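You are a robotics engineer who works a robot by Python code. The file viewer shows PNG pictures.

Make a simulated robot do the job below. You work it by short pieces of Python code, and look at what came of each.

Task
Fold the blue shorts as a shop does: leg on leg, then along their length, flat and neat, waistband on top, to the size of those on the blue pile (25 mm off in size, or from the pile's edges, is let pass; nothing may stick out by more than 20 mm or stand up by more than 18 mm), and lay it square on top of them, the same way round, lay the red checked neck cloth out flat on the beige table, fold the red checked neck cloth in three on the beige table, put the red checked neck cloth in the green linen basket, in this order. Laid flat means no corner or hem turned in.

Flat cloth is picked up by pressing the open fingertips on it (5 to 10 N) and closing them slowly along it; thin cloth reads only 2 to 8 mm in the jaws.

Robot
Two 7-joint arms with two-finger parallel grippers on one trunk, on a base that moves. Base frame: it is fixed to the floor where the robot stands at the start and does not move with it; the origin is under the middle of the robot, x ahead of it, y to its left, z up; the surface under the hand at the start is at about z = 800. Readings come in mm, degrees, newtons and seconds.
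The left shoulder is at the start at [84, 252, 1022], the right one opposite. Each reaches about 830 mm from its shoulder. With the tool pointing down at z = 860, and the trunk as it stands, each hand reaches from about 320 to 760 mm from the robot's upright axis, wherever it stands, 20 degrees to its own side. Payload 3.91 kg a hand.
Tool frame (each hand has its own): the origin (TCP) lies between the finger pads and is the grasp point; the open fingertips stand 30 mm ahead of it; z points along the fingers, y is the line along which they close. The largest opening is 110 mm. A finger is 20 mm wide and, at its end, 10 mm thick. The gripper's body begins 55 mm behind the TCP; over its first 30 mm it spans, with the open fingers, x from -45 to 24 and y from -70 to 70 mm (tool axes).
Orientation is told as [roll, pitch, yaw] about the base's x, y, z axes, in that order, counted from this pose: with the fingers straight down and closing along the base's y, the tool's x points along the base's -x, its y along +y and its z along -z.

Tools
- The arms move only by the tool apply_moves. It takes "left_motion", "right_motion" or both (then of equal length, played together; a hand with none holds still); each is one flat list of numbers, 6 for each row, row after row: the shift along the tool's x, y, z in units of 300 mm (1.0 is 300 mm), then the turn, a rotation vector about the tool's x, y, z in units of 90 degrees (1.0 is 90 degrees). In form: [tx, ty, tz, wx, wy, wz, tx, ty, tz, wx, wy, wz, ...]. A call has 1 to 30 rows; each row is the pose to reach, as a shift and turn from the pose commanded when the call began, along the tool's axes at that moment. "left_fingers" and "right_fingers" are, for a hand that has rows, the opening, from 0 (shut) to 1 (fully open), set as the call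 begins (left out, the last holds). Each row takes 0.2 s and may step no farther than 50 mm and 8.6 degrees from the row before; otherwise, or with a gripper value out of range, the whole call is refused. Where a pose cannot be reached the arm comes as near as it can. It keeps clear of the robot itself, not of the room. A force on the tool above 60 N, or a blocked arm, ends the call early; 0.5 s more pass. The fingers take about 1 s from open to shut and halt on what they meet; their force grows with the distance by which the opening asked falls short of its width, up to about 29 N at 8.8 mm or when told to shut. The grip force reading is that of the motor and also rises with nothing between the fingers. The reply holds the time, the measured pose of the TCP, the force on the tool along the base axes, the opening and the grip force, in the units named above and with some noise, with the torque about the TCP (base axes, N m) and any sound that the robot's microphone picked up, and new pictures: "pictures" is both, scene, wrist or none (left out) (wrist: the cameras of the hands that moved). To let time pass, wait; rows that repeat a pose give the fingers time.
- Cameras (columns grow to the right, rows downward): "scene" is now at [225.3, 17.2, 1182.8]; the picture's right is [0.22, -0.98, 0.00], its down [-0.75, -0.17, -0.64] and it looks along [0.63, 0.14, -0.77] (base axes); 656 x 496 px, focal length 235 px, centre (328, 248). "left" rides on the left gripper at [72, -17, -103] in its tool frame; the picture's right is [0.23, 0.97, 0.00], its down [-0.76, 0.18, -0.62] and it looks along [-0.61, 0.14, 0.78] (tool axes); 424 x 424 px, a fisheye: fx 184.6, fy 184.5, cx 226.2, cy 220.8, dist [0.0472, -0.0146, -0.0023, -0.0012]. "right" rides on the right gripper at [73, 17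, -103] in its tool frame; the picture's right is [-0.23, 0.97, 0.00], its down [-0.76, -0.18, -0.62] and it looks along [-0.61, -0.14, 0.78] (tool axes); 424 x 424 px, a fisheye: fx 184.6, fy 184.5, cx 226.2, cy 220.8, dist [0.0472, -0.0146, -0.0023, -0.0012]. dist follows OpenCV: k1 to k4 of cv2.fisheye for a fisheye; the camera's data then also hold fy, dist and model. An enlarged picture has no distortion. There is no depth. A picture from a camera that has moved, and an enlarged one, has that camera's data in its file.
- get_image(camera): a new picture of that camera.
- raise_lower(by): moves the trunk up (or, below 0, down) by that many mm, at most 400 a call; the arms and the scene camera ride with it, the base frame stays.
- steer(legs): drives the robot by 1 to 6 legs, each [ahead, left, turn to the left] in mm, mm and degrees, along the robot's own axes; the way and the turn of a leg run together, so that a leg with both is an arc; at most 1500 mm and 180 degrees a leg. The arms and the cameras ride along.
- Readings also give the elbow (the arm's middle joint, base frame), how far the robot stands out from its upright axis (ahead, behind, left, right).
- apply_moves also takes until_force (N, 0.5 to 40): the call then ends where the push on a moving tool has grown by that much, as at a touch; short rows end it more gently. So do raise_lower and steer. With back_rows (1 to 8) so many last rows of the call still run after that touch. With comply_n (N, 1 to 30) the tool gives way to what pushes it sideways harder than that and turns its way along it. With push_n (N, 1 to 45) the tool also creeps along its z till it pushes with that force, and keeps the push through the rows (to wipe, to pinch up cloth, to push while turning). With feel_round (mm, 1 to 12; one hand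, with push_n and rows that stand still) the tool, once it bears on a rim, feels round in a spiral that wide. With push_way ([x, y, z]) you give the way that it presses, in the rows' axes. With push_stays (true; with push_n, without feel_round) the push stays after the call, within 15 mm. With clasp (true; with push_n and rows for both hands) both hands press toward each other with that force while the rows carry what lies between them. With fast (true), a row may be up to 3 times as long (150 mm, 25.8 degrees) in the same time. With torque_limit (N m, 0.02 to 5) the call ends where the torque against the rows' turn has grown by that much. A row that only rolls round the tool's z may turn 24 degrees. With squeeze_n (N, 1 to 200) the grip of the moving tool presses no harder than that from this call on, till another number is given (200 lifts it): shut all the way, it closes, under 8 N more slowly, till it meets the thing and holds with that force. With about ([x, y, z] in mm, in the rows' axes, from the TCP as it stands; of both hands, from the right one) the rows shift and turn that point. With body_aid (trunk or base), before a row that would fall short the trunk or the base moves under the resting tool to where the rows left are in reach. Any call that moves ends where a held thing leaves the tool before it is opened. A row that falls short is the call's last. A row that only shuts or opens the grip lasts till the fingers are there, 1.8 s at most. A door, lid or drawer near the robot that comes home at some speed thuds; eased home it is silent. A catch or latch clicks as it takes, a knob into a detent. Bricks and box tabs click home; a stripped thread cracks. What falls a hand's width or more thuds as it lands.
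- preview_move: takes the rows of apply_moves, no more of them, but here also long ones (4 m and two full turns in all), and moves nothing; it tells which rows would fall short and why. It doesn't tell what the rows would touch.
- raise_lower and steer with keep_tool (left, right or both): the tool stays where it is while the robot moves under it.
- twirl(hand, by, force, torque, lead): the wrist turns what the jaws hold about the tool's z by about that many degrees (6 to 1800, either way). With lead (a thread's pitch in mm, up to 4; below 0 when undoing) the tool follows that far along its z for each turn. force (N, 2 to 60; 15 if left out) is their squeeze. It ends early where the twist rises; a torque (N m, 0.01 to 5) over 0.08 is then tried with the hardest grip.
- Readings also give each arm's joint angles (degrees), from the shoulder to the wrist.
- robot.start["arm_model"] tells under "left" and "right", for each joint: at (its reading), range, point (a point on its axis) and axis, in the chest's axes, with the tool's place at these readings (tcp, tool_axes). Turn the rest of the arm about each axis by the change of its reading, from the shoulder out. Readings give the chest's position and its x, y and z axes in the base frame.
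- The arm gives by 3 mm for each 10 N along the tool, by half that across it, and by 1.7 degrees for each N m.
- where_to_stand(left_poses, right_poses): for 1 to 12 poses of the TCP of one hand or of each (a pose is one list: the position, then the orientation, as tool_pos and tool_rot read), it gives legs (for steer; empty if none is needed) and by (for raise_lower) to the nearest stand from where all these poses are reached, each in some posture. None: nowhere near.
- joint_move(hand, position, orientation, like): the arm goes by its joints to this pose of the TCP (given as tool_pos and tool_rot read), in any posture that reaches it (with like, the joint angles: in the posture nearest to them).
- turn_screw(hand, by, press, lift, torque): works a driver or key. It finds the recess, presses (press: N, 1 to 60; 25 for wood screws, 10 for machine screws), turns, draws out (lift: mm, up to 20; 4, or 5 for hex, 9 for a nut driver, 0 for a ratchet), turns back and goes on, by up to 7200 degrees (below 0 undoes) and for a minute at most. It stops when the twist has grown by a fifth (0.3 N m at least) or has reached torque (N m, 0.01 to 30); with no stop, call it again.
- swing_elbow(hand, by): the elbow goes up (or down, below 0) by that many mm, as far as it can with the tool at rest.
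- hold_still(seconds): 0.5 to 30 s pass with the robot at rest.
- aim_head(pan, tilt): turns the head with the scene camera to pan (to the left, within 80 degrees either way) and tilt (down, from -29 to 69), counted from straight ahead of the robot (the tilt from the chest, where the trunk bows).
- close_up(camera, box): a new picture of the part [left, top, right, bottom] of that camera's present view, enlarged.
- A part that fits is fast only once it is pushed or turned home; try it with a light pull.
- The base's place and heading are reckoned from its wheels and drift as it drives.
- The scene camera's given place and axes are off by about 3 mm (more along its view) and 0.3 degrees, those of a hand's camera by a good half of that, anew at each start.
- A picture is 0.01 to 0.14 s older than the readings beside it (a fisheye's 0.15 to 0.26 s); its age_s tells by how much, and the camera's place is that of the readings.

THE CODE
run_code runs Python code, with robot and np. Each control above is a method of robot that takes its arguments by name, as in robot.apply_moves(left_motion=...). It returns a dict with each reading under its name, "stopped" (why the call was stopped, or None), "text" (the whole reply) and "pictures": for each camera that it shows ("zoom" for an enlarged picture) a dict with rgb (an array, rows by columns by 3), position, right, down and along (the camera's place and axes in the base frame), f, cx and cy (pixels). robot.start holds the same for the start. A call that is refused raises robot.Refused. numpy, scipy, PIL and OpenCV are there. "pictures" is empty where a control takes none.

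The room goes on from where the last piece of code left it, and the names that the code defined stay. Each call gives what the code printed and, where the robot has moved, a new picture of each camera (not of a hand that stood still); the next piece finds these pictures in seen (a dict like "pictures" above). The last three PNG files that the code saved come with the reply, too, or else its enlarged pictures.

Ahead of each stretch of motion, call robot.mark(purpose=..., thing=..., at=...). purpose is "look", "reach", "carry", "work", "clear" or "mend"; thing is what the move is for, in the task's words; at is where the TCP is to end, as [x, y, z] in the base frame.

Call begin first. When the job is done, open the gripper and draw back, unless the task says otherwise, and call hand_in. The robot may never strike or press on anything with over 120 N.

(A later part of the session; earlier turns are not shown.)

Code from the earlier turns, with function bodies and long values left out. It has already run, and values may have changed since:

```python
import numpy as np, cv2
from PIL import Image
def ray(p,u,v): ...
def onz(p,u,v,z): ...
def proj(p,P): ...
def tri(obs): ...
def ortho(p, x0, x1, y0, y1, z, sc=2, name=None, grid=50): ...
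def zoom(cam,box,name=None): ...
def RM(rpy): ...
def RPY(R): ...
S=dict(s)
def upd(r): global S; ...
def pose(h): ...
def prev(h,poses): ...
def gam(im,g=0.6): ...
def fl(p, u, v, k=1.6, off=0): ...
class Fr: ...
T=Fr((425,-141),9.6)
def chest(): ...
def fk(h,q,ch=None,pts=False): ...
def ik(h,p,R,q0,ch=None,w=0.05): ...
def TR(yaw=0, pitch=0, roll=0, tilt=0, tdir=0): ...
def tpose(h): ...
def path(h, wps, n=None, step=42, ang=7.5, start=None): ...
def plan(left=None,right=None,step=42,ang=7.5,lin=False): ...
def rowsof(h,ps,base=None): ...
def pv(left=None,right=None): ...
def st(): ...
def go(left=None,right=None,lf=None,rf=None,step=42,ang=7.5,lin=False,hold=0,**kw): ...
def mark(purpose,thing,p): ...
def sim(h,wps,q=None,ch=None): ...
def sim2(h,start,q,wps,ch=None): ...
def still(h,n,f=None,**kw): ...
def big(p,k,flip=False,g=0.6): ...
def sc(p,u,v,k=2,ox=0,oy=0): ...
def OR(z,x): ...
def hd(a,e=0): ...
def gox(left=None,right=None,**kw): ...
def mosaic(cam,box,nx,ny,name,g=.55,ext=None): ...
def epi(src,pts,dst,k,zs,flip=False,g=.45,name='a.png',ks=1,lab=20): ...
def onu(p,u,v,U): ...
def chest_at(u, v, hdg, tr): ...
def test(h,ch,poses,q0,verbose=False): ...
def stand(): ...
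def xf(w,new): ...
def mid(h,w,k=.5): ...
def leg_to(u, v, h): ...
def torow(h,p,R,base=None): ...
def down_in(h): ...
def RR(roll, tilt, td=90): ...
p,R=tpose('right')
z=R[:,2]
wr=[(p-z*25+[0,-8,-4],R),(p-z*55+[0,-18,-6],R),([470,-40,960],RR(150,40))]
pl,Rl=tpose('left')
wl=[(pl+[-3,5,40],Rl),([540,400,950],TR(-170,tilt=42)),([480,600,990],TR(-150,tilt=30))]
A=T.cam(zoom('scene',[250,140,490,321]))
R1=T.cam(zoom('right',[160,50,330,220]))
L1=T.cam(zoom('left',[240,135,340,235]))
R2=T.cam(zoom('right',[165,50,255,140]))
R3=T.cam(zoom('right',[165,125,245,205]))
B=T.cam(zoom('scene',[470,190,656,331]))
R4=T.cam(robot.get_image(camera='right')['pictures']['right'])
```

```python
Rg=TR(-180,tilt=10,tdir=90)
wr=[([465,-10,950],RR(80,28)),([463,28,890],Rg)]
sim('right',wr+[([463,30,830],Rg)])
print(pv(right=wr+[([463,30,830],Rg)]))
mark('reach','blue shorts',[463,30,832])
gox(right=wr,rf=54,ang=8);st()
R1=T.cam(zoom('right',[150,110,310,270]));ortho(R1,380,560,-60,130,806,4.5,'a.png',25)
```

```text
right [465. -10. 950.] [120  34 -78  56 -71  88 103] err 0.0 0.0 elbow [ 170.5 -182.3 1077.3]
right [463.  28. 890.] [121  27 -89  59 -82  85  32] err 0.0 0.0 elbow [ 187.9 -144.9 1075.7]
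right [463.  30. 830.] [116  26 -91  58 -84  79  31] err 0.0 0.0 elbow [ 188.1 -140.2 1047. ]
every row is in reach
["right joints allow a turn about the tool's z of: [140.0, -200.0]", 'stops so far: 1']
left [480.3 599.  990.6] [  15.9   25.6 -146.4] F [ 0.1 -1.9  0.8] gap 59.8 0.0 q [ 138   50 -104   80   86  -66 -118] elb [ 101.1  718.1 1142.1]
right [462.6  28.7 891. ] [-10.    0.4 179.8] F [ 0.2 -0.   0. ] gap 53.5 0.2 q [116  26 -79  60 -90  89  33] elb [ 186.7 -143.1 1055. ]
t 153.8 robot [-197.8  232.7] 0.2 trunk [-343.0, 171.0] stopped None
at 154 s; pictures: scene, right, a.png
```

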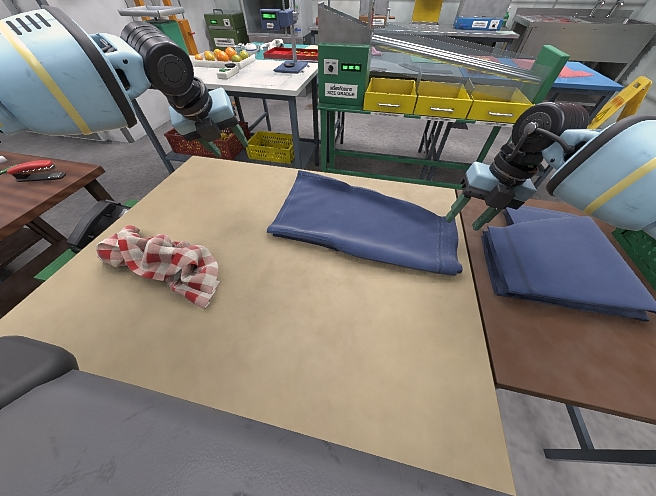

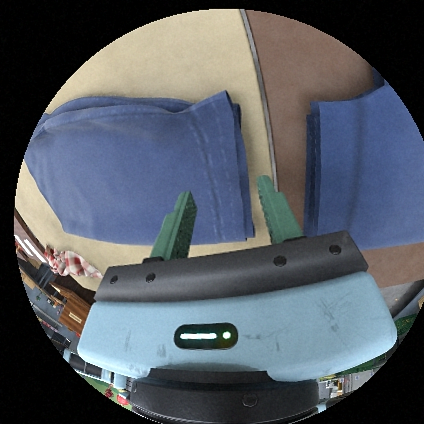

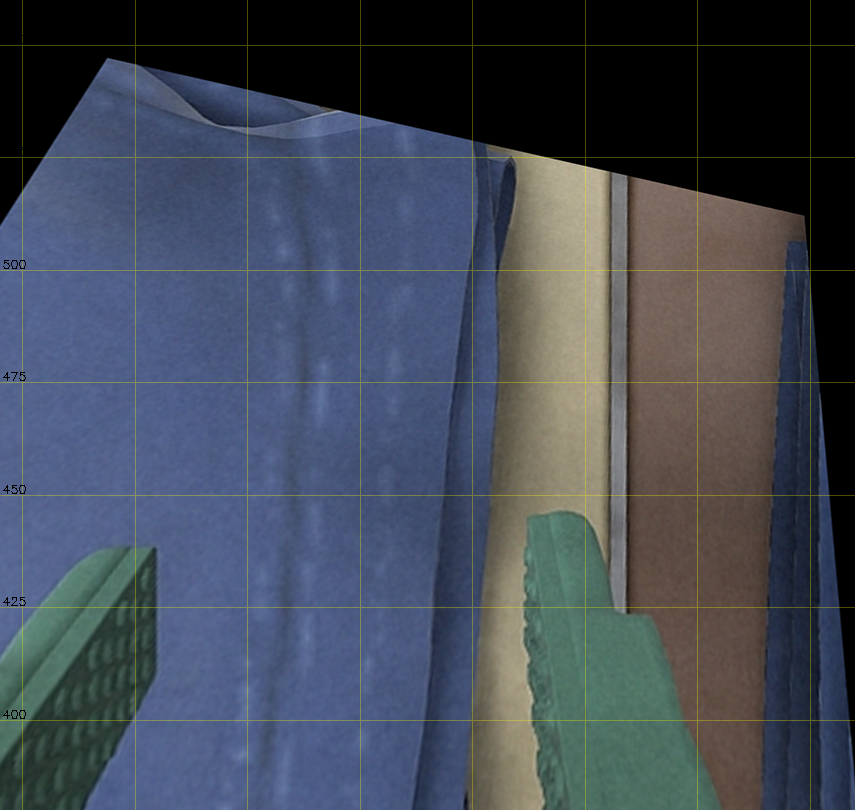

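```python
Rg=TR(-180,tilt=11,tdir=90)
gox(right=[([463,33,850],Rg)],rf=54,step=25)
go(right=[([463,33,825],Rg)],step=6,until_force=4);st()
R1=T.cam(zoom('right',[160,120,300,260]));a=big(R1,1.6,False,.55)
p,R=tpose('right')
go(right=[(p+[0,17,0],R)],rf=0,step=5,hold=3,push_n=7,push_way=down_in('right'));st()
R1=T.cam(zoom('right',[160,120,300,260]));Image.fromarray(np.hstack([a,big(R1,1.6,False,.55)])).save('a.png')
A=T.cam(zoom('scene',[400,190,500,266]));Image.fromarray(big(A,1.3,False,.55)).save('b.png')
```

```text
["right joints allow a turn about the tool's z of: [140.0, -200.0]", 'stops so far: 1']
["right joints allow a turn about the tool's z of: [140.0, -200.0]", 'stops so far: 1', "stopped in row 5 (right hand): the force on the tool changed by as much as was asked; the commanded pose now lies on the row's line, as far along as the tool got"]
left [480.2 599.  990.6] [  15.9   25.6 -146.4] F [ 0.3 -2.   0.4] gap 59.8 0.1 q [ 138   50 -104   80   86  -66 -118] elb [ 101.1  718.1 1142.1]
right [463.   33.1 832.2] [ -11.    -0.2 -179.8] F [0.7 0.3 0.8] gap 53.5 0.0 q [111  25 -80  57 -92  84  30] elb [ 185.7 -136.9 1025.9]
t 156.3 robot [-197.8  232.7] 0.2 trunk [-342.0, 172.0] stopped stopped in row 5 (right hand): the force on the tool changed by as much as was asked; the commanded pose now lies on the row's line, as far along as the tool got
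["right joints allow a turn about the tool's z of: [140.0, -200.0]", 'stops so far: 1']
left [480.  598.8 990.7] [  15.9   25.6 -146.4] F [ 0.2 -2.1  0.5] gap 59.8 0.0 q [ 138   50 -104   80   86  -66 -118] elb [ 101.1  718.1 1142.1]
right [463.   49.  830.6] [-11.1   0.2 179.9] F [-0.4 -2.1  7.1] gap 4.9 18.4 q [110  24 -80  57 -92  84  32] elb [ 189.1 -129.2 1024.8]
t 157.8 robot [-197.8  232.6] 0.2 trunk [-342.0, 172.0] stopped None
at 158 s; pictures: scene, right, a.png, b.png
```

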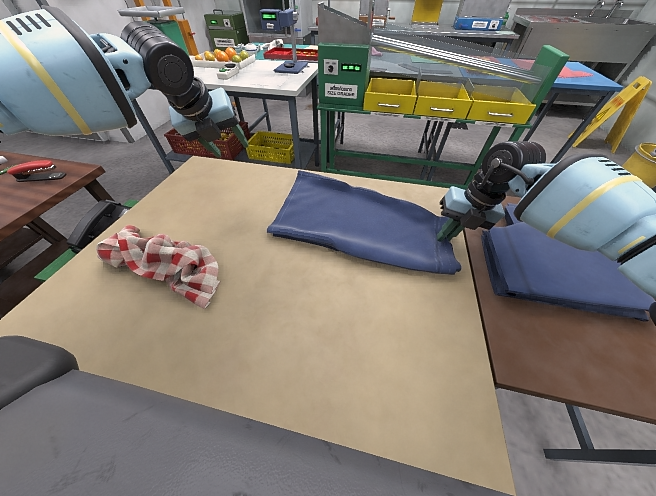

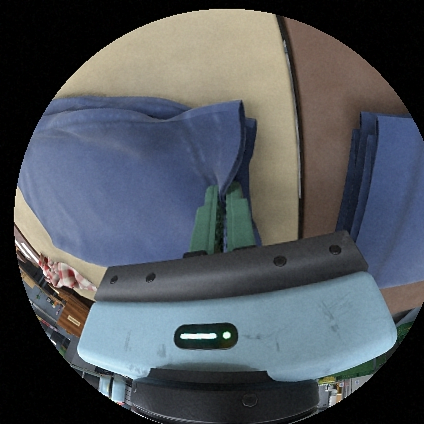

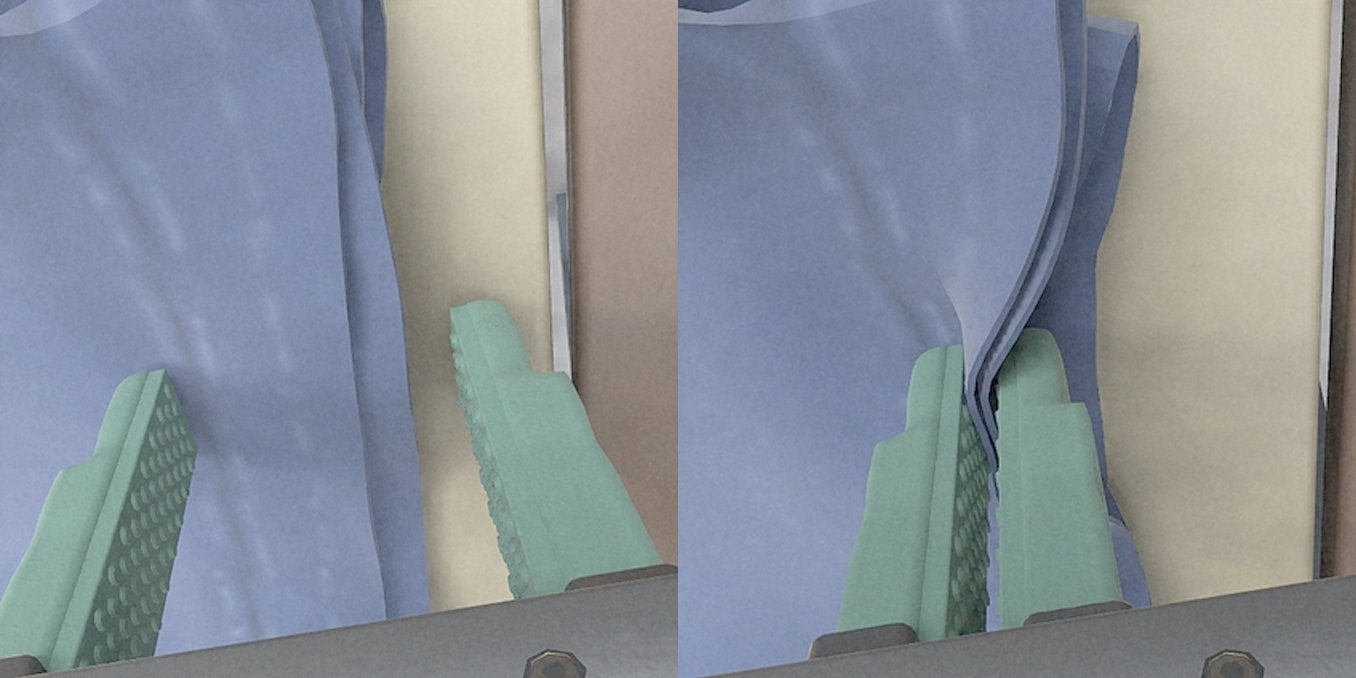

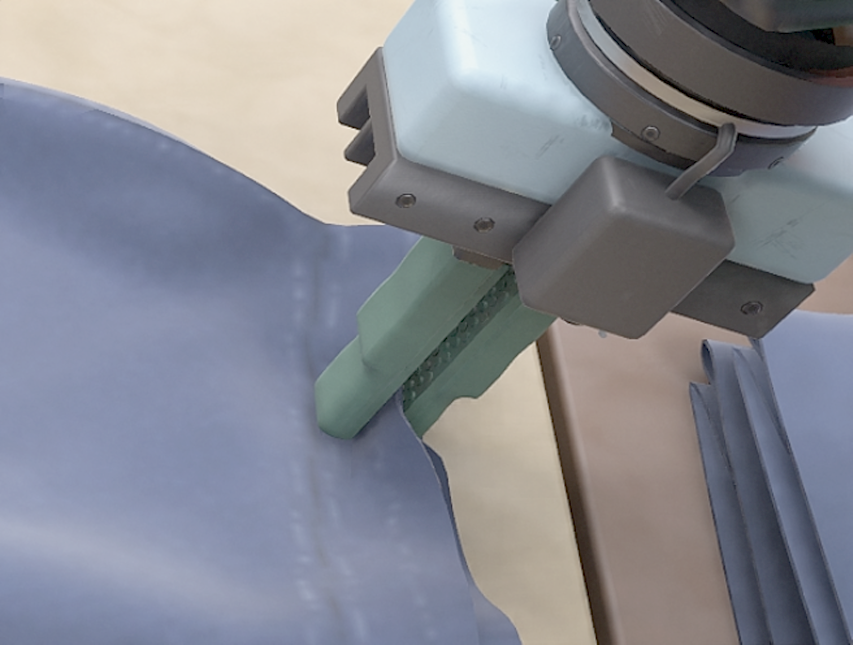

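```python
mark('mend','blue shorts',[480,35,832])
p,R=tpose('right')
go(right=[(p+[0,-8,10],R)],step=10)
go(right=[([478,34,858],TR(-180,tilt=5.5,tdir=90))],rf=56,step=8,hold=1);st()
R1=T.cam(zoom('right',[150,90,310,250]));Image.fromarray(big(R1,2,False,.55)).save('b.png');ortho(R1,400,560,-30,130,802,5,'a.png',25)
```

```text
["right joints allow a turn about the tool's z of: [140.0, -200.0]", 'stops so far: 1']
["right joints allow a turn about the tool's z of: [140.0, -200.0]", 'stops so far: 1']
left [480.4 598.7 990.6] [  15.9   25.6 -146.4] F [-0.1 -2.1  0.7] gap 59.8 0.0 q [ 138   50 -104   80   86  -66 -118] elb [ 101.1  718.1 1142.1]
right [478.2  33.4 858.6] [ -5.5   0.  180. ] F [-0.1  0.2  0. ] gap 55.6 0.0 q [115  21 -82  51 -94  88  30] elb [ 197.  -112.2 1047.1]
t 160.0 robot [-197.9  232.7] 0.2 trunk [-342.0, 172.0] stopped None
at 160 s; pictures: scene, right, b.png, a.png
```

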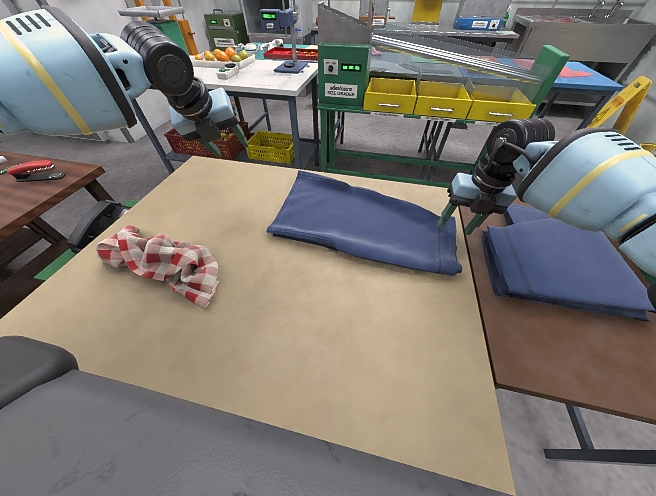

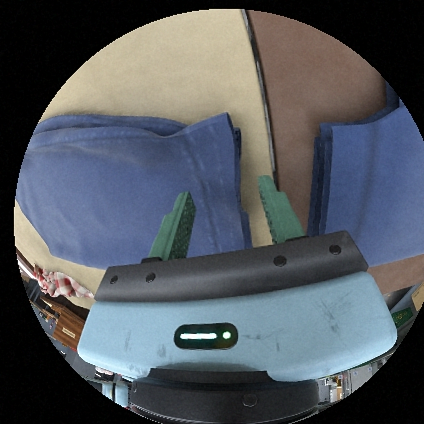

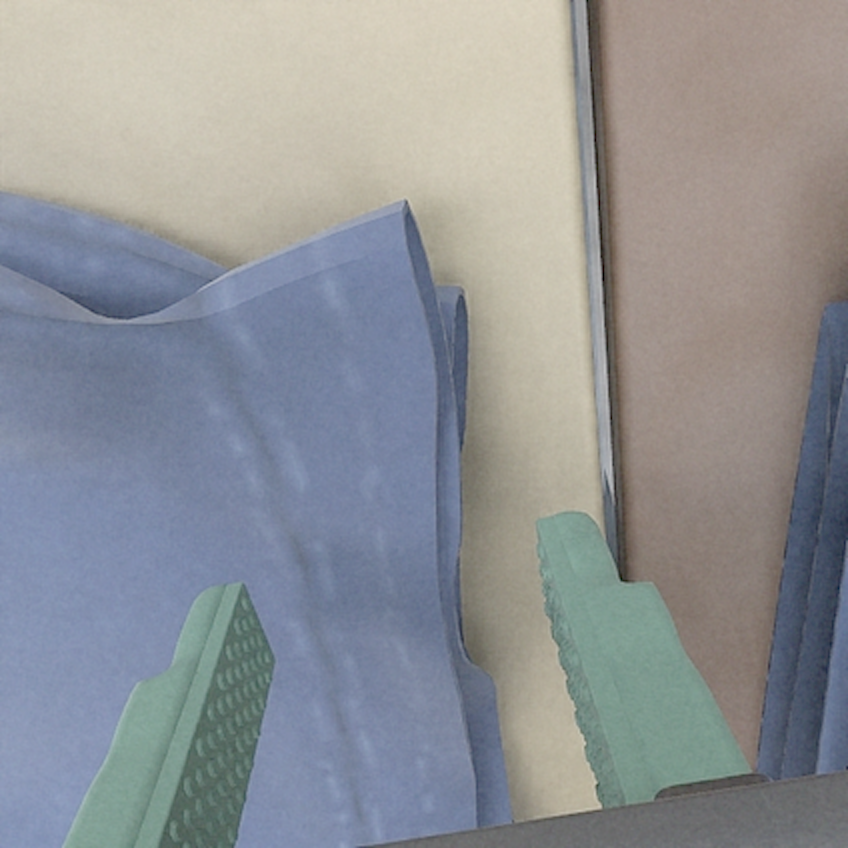

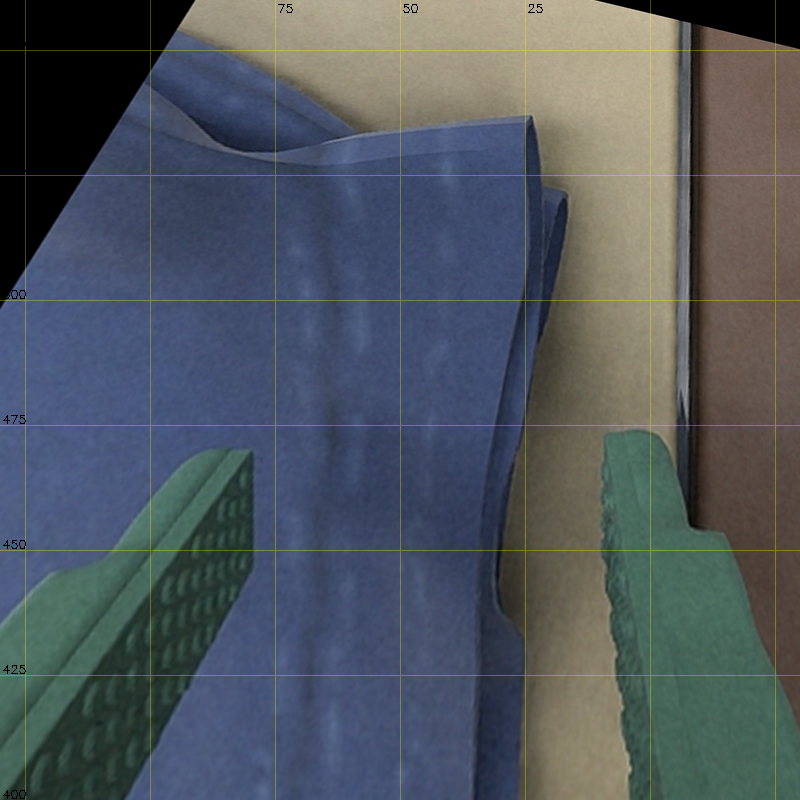

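```python
def pinch_pose(tip,g,tilt,yaw,td):
    # tip: the inner fingertip's edge; td: heading from the outer to the inner finger
    R=TR(yaw,tilt=tilt,tdir=td);z=R[:,2];y=R[:,1]*np.sign(R[:,1]@hd(td))
    return np.array(tip,float)-30*z-g/2*y,R
mark('reach','blue shorts',[482,60,832])
p,R=pinch_pose([482,73,812],56,5.2,-180,90)
go(right=[(p,R)],step=15)
go(right=[(p-[0,0,20],R)],step=5,until_force=4);st();print(S['right_ft_torque'])
ztip=tpose('right')[0][2]-p[2]+812;print(ztip)
ims=[]
for g,t in ((42,6.6),(30,9),(19,13)):
    p,R=pinch_pose([482,73,ztip-2.5],g,t,-180,90)
    go(right=[(p,R)],rf=g,step=10,hold=1,push_n=9,push_way=down_in('right'))
    print(tpose('right')[0],p,S['right_finger_gap'],S['right_wrist_force'],np.array(S['right_ft_torque'])@T.R*100)
    ims.append(T.cam(zoom('right',[175,130,285,240]))['rgb'])
Image.fromarray(gam(np.hstack(ims),.55)).save('a.png')
```

```text
["right joints allow a turn about the tool's z of: [140.0, -200.0]", 'stops so far: 1']
["right joints allow a turn about the tool's z of: [140.0, -200.0]", 'stops so far: 1', "stopped in row 4 (right hand): the force on the tool changed by as much as was asked; the commanded pose now lies on the row's line, as far along as the tool got"]
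left [480.3 599.  990.4] [  15.9   25.6 -146.4] F [ 0.3 -2.   0.7] gap 59.8 0.2 q [ 138   50 -104   80   86  -66 -118] elb [ 101.1  718.1 1142.1]
right [481.4  42.8 829. ] [ -5.    0.1 180. ] F [0.  0.1 0.6] gap 55.6 0.0 q [113  18 -82  48 -95  86  29] elb [ 198.4  -97.5 1034.1]
t 162.1 robot [-197.9  232.7] 0.2 trunk [-342.0, 172.0] stopped stopped in row 4 (right hand): the force on the tool changed by as much as was asked; the commanded pose now lies on the row's line, as far along as the tool got
[-0.02, 0.04, 0.0]
801.6611802870588
["right joints allow a turn about the tool's z of: [140.0, -200.0]", 'stops so far: 1']
[482.2  45.  829.2] [482.   48.7 826.5] 42.3 [-2.3, -5.6, 8.5] [-34.    8.8 -10. ]
["right joints allow a turn about the tool's z of: [140.0, -200.0]", 'stops so far: 1', 'stopped in row 2 (right hand): the held thing left the tool; the commanded pose is now the measured one']
[483.6  51.9 828.9] [482.   53.5 826.4] 29.0 [0.2, 0.5, 2.0] [-2.   0.3  2. ]
["right joints allow a turn about the tool's z of: [140.0, -190.0]", 'stops so far: 1']
[483.2  51.8 829.1] [482.   57.  826.3] 20.3 [5.4, -6.2, 11.3] [-41.8  -7.1  11. ]
at 165 s; pictures: scene, right, a.png
```

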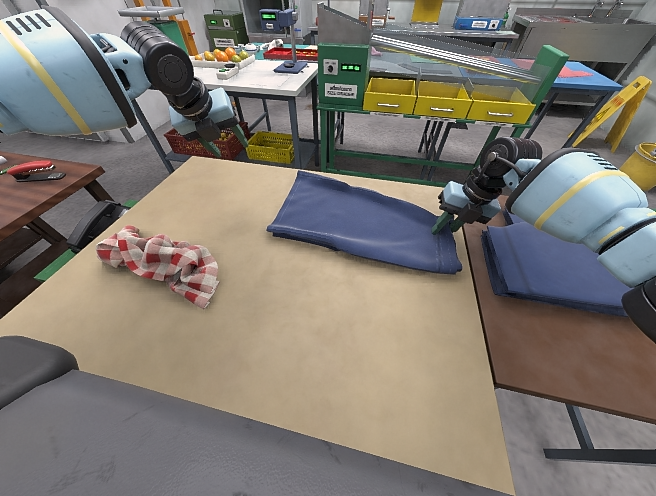

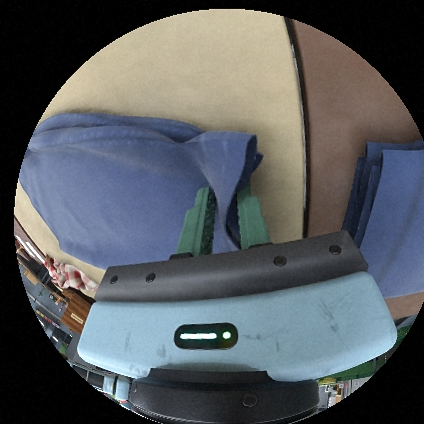

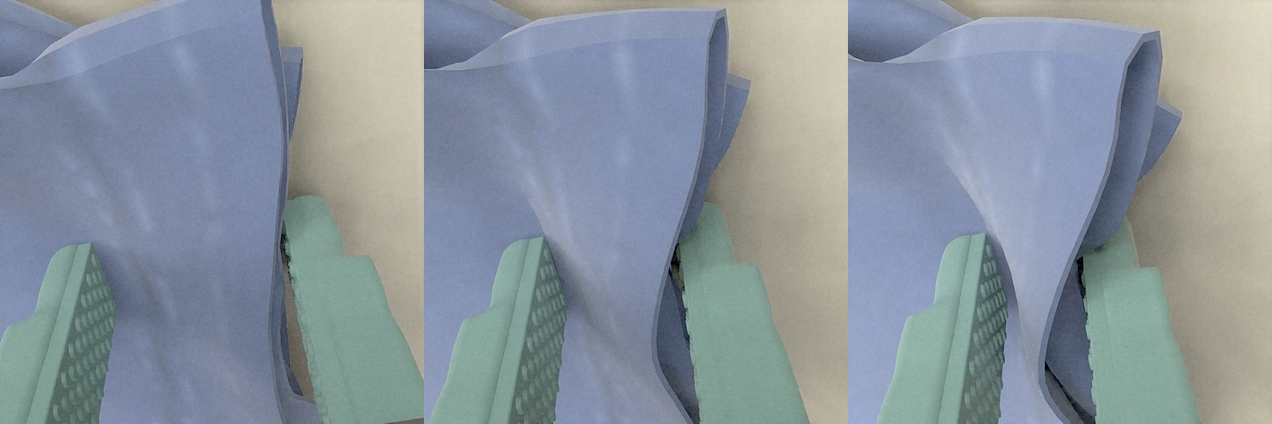

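```python
p,R=pinch_pose([483,69,ztip-1.5],7,17,-180,90)
go(right=[(p,R)],rf=0,step=10,hold=2,push_n=8,push_way=down_in('right'));st()
p,R=tpose('right')
mark('work','blue shorts',[480,550,850])
go(right=[(p+[0,8,35],R)],step=12);st()
R1=T.cam(zoom('right',[160,100,310,250]));Image.fromarray(big(R1,2,False,.55)).save('a.png')
A=T.cam(zoom('scene',[390,180,510,271]));Image.fromarray(big(A,1.3,False,.55)).save('b.png')
```

```text
["right joints allow a turn about the tool's z of: [140.0, -190.0]", 'stops so far: 1']
left [479.6 598.9 991.2] [  15.9   25.6 -146.3] F [ 0.3 -2.2  0.5] gap 59.8 0.1 q [ 138   50 -104   80   86  -66 -118] elb [ 101.   718.3 1142.1]
right [481.9  61.1 828.6] [ -17.4   -0.2 -179.9] F [-1.1 -0.   6.4] gap 7.0 24.0 q [110  20 -76  47 -89  82  25] elb [ 195.2 -104.9 1020. ]
t 165.9 robot [-197.9  232.8] 0.2 trunk [-342.0, 172.0] stopped None
["right joints allow a turn about the tool's z of: [140.0, -200.0]", 'stops so far: 1']
left [480.2 599.  990.7] [  15.9   25.6 -146.4] F [ 0.2 -2.1  0.5] gap 59.8 0.1 q [ 138   50 -104   80   86  -66 -118] elb [ 101.   718.3 1142.1]
right [481.7  68.5 860.5] [-17.1  -0.4 180. ] F [ 0.3  0.2 -0.5] gap 6.6 22.4 q [112  19 -76  48 -88  85  28] elb [ 197.3 -104.4 1036. ]
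t 166.9 robot [-197.9  232.8] 0.2 trunk [-342.0, 172.0] stopped None
at 167 s; pictures: scene, right, a.png, b.png
```

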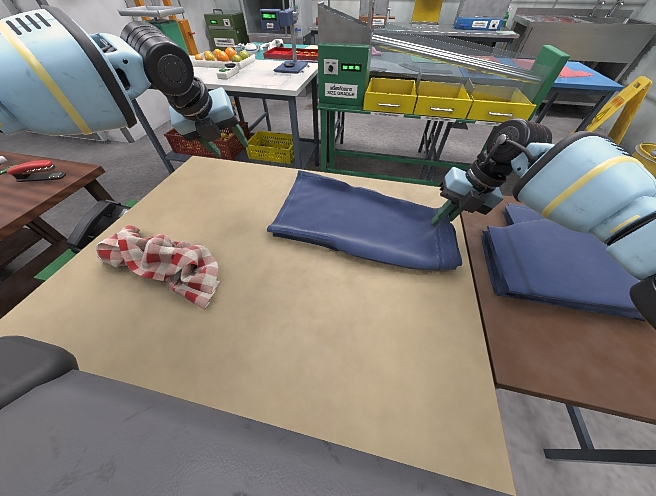

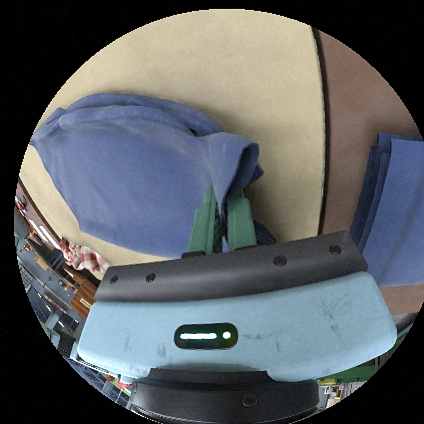

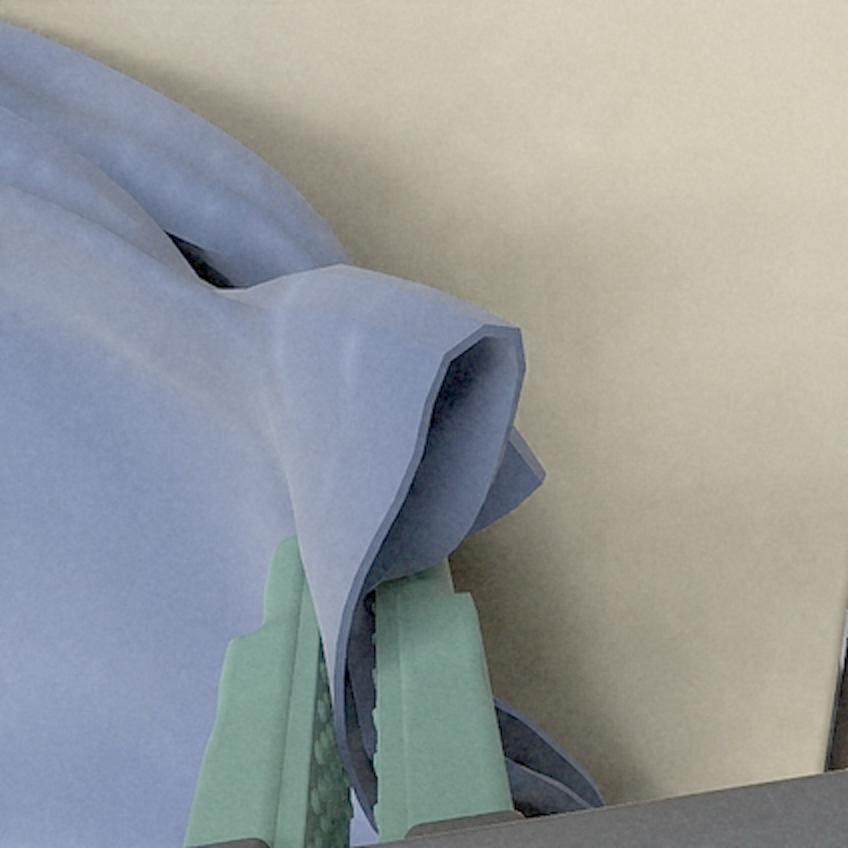

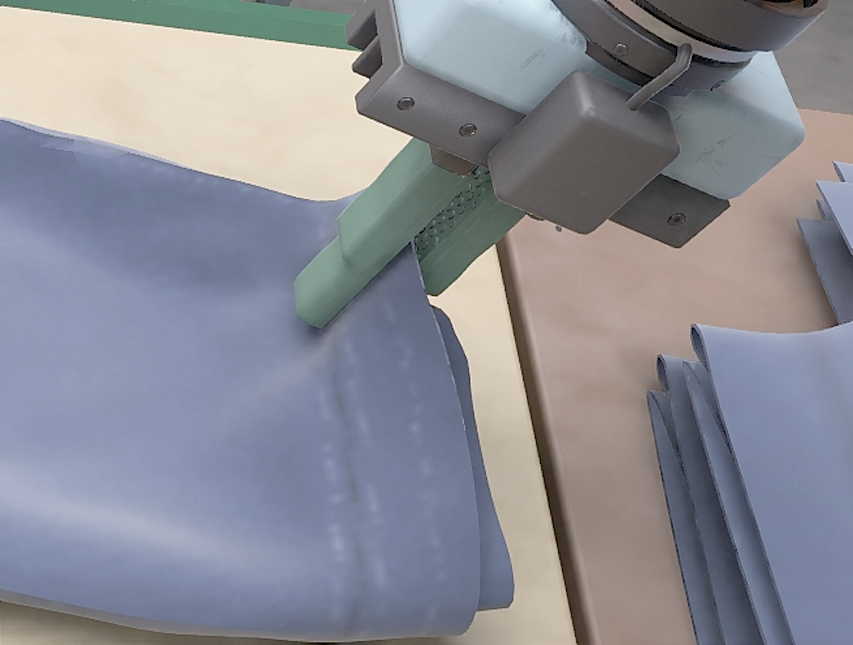

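```python
wr=[([482,115,925],TR(-180,tilt=14,tdir=90)),([482,185,1000],TR(-180,tilt=8,tdir=90))]
gox(right=wr,step=25);st()
R1=T.cam(zoom('right',[130,80,330,280]));Image.fromarray(big(R1,2,False,.55)).save('a.png')
A=T.cam(zoom('scene',[280,100,500,291]));Image.fromarray(big(A,1.3,False,.55)).save('b.png')
```

```text
["right joints allow a turn about the tool's z of: [140.0, -200.0]", 'stops so far: 1']
left [480.4 598.9 990.5] [  15.9   25.6 -146.4] F [ 0.  -2.1  0.7] gap 59.8 0.1 q [ 138   50 -104   80   86  -66 -118] elb [ 101.   718.3 1142.1]
right [ 482.3  184.5 1000.5] [ -8.2   0.  179.8] F [ 0.1 -0.1 -1.3] gap 6.6 22.7 q [130  -8 -78  18 -90  98  27] elb [ 197.5   52.8 1133. ]
t 169.9 robot [-197.8  232.6] 0.2 trunk [-342.0, 172.0] stopped None
at 170 s; pictures: scene, right, a.png, b.png
```

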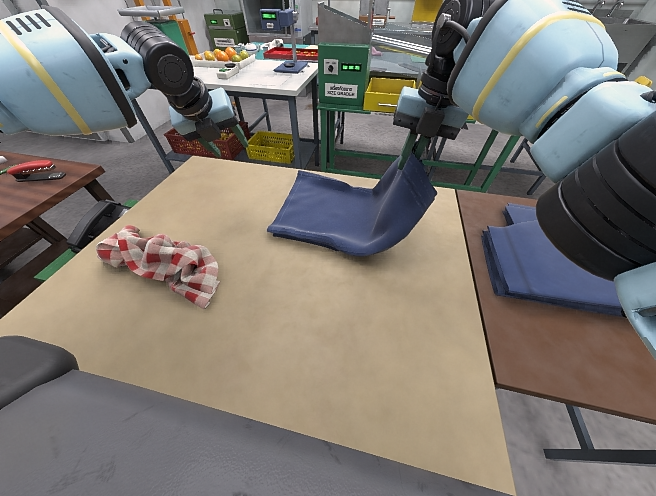

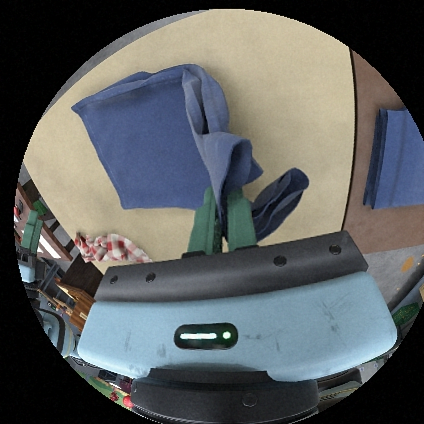

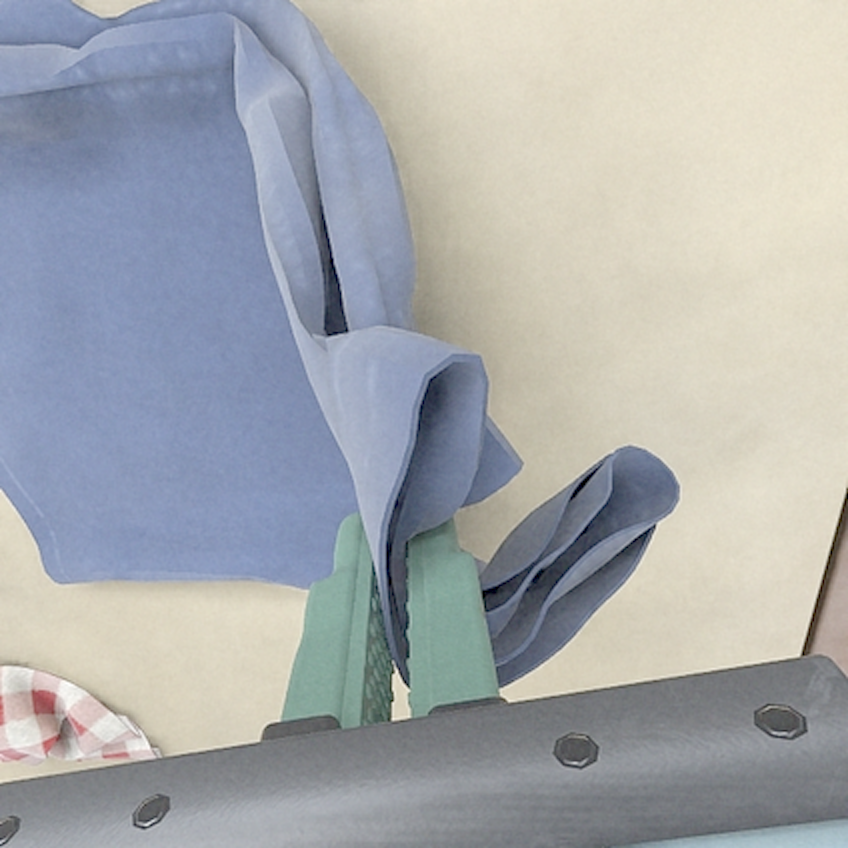

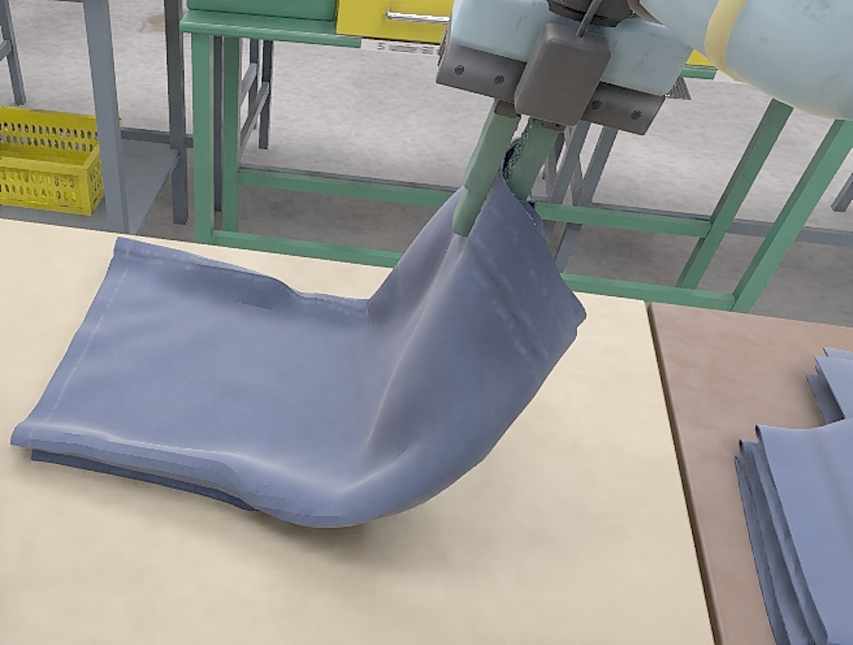

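```python
gox(right=[([478,188,1012],TR(-215,tilt=10,tdir=60))],step=20,ang=7)
r=upd(robot.steer(legs=[[0,215,0]]));st()
R1=T.cam(zoom('right',[130,80,330,280]));Image.fromarray(big(R1,2,False,.55)).save('a.png')
A=T.cam(zoom('scene',[300,100,560,296]));Image.fromarray(big(A,1.3,False,.55)).save('b.png')
```

```text
["right joints allow a turn about the tool's z of: [100.0, -240.0]", 'stops so far: 1']
left [477.9 815.4 990.7] [  15.9   25.6 -146.1] F [ 0.2 -2.2  0.3] gap 59.8 0.0 q [ 138   50 -104   80   86  -66 -118] elb [  98.   933.7 1141.9]
right [ 477.7  403.9 1012.6] [ -9.8  -0.8 145.6] F [ 0.1  0.1 -1.4] gap 6.6 22.0 q [129   1 -78  38 -91  94  72] elb [ 205.4  218.9 1130.9]
t 174.7 robot [-197.8  441. ] 0.3 trunk [-342.0, 172.0] stopped None
at 175 s; pictures: scene, right, left, a.png, b.png
```

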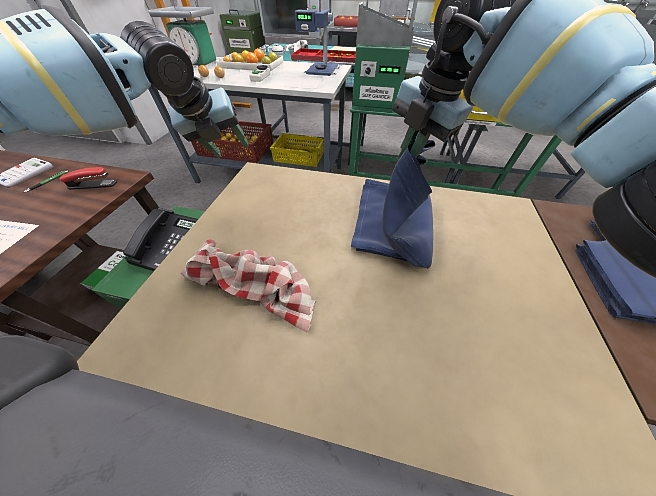

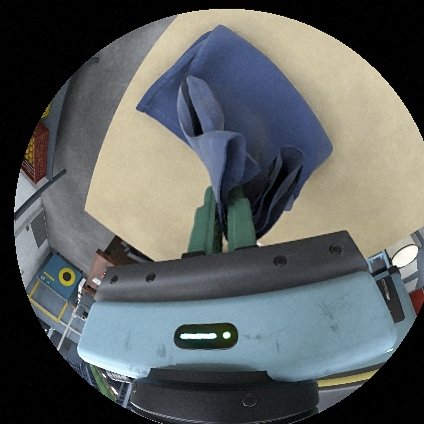

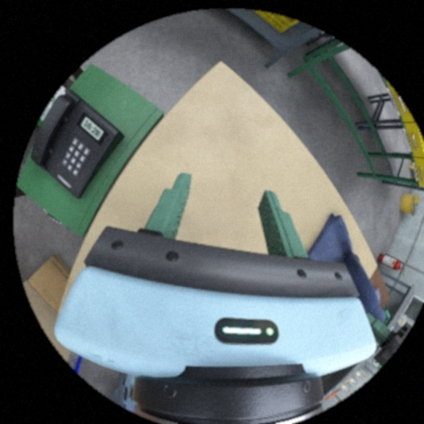

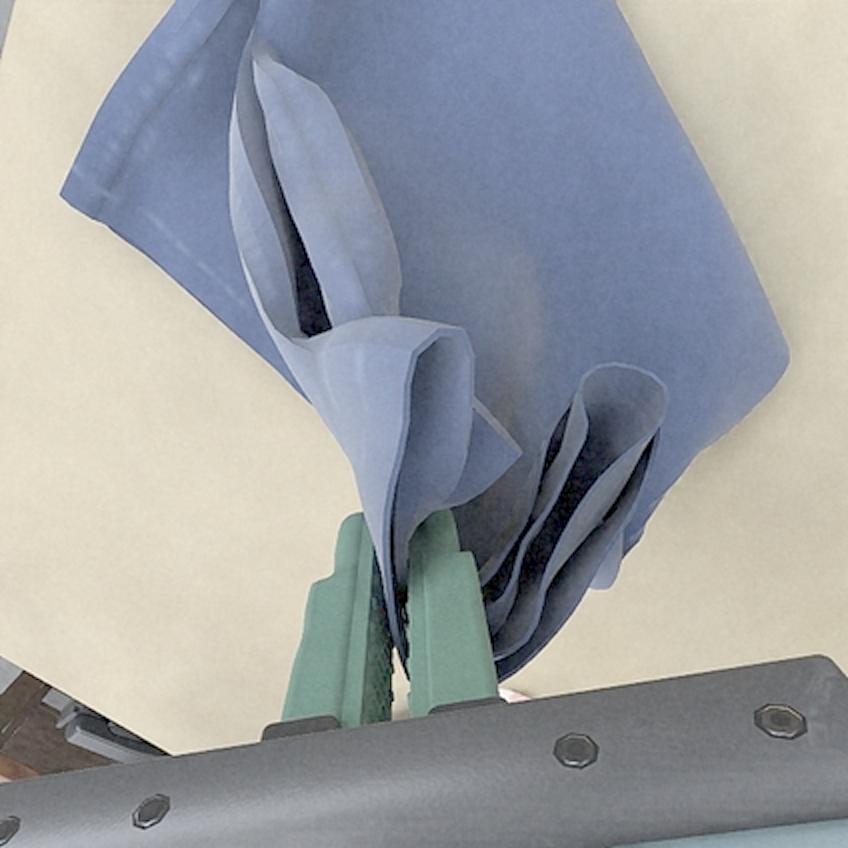

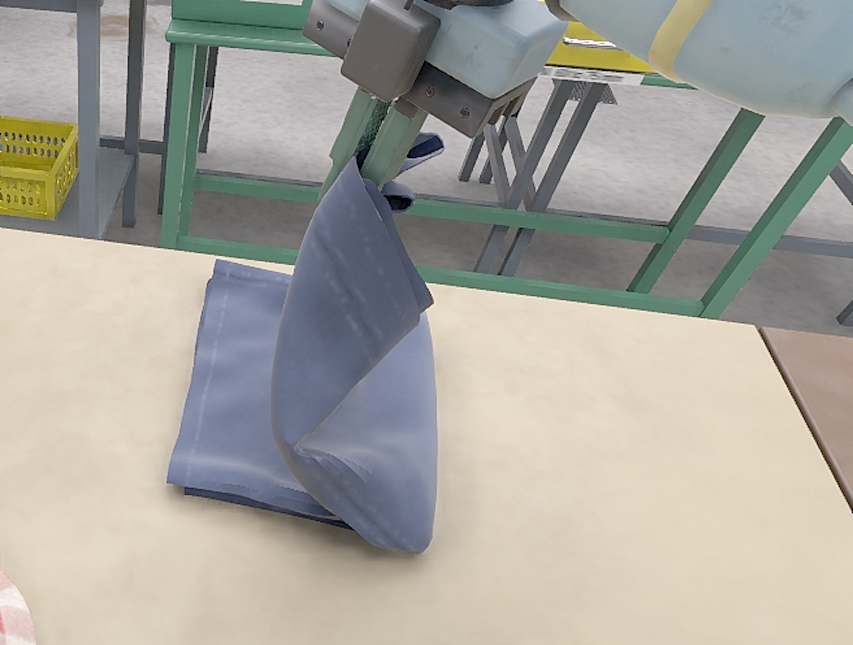

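```python
r=upd(robot.steer(legs=[[70,0,0]],keep_tool='right'));st()
wr=[([480,465,950],TR(-205,tilt=8,tdir=50)),([482,505,885],TR(-190,tilt=6,tdir=40)),([482,520,855],TR(-182,tilt=5,tdir=40))]
print(pv(right=wr))
```

```text
left [549.  817.6 990.6] [  15.9   25.6 -146. ] F [-0.1 -2.4  0.7] gap 59.8 0.1 q [ 138   50 -104   80   86  -66 -118] elb [ 169.2  934.8 1141.8]
right [ 479.   405.4 1013. ] [ -9.9  -0.8 145.7] F [-0.  -0.2 -1.4] gap 6.6 22.8 q [127  14 -77  70 -89  95  92] elb [ 277.   144.7 1119. ]
t 177.6 robot [-128.6  445.5] 0.5 trunk [-342.0, 172.0] stopped None
every row is in reach
at 178 s; pictures: scene, left
```

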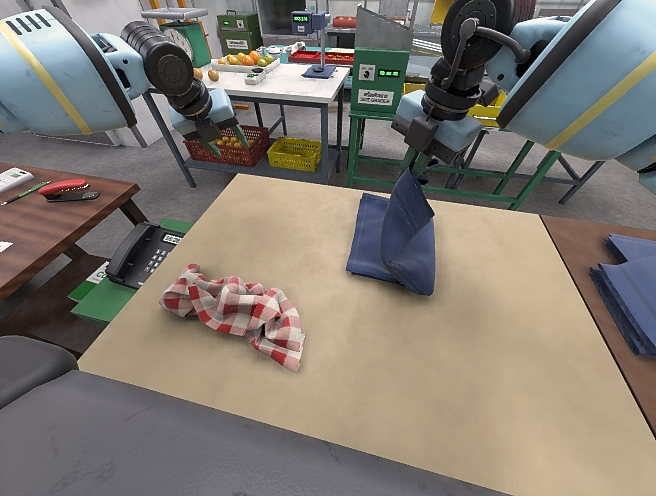

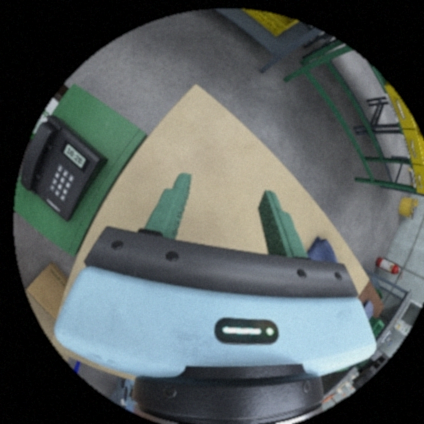

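```python
gox(right=wr,step=22);st()
R1=T.cam(zoom('right',[130,60,350,280]));Image.fromarray(big(R1,2,False,.55)).save('a.png')
A=T.cam(zoom('scene',[280,160,480,311]));Image.fromarray(big(A,1.5,False,.55)).save('b.png')
ortho(T.cam(robot.get_image(camera='right')['pictures']['right']),300,700,230,630,815,2.2,'c.png',50)
```

```text
["right joints allow a turn about the tool's z of: [110.0, -230.0]", 'stops so far: 1']
left [549.3 817.5 990.5] [  15.9   25.6 -146. ] F [-0.3 -2.3  0.5] gap 59.8 0.0 q [ 138   50 -104   80   86  -66 -118] elb [ 170.2  934.8 1142.1]
right [481.9 520.7 854.6] [ -3.4   3.9 177.7] F [ 0.6 -0.1 -0.1] gap 6.6 22.3 q [116  -8 -87  48 -98  84  58] elb [ 272.2  271.3 1051. ]
t 179.9 robot [-128.5  445.6] 0.5 trunk [-342.0, 172.0] stopped None
at 180 s; pictures: scene, right, a.png, b.png, c.png
```

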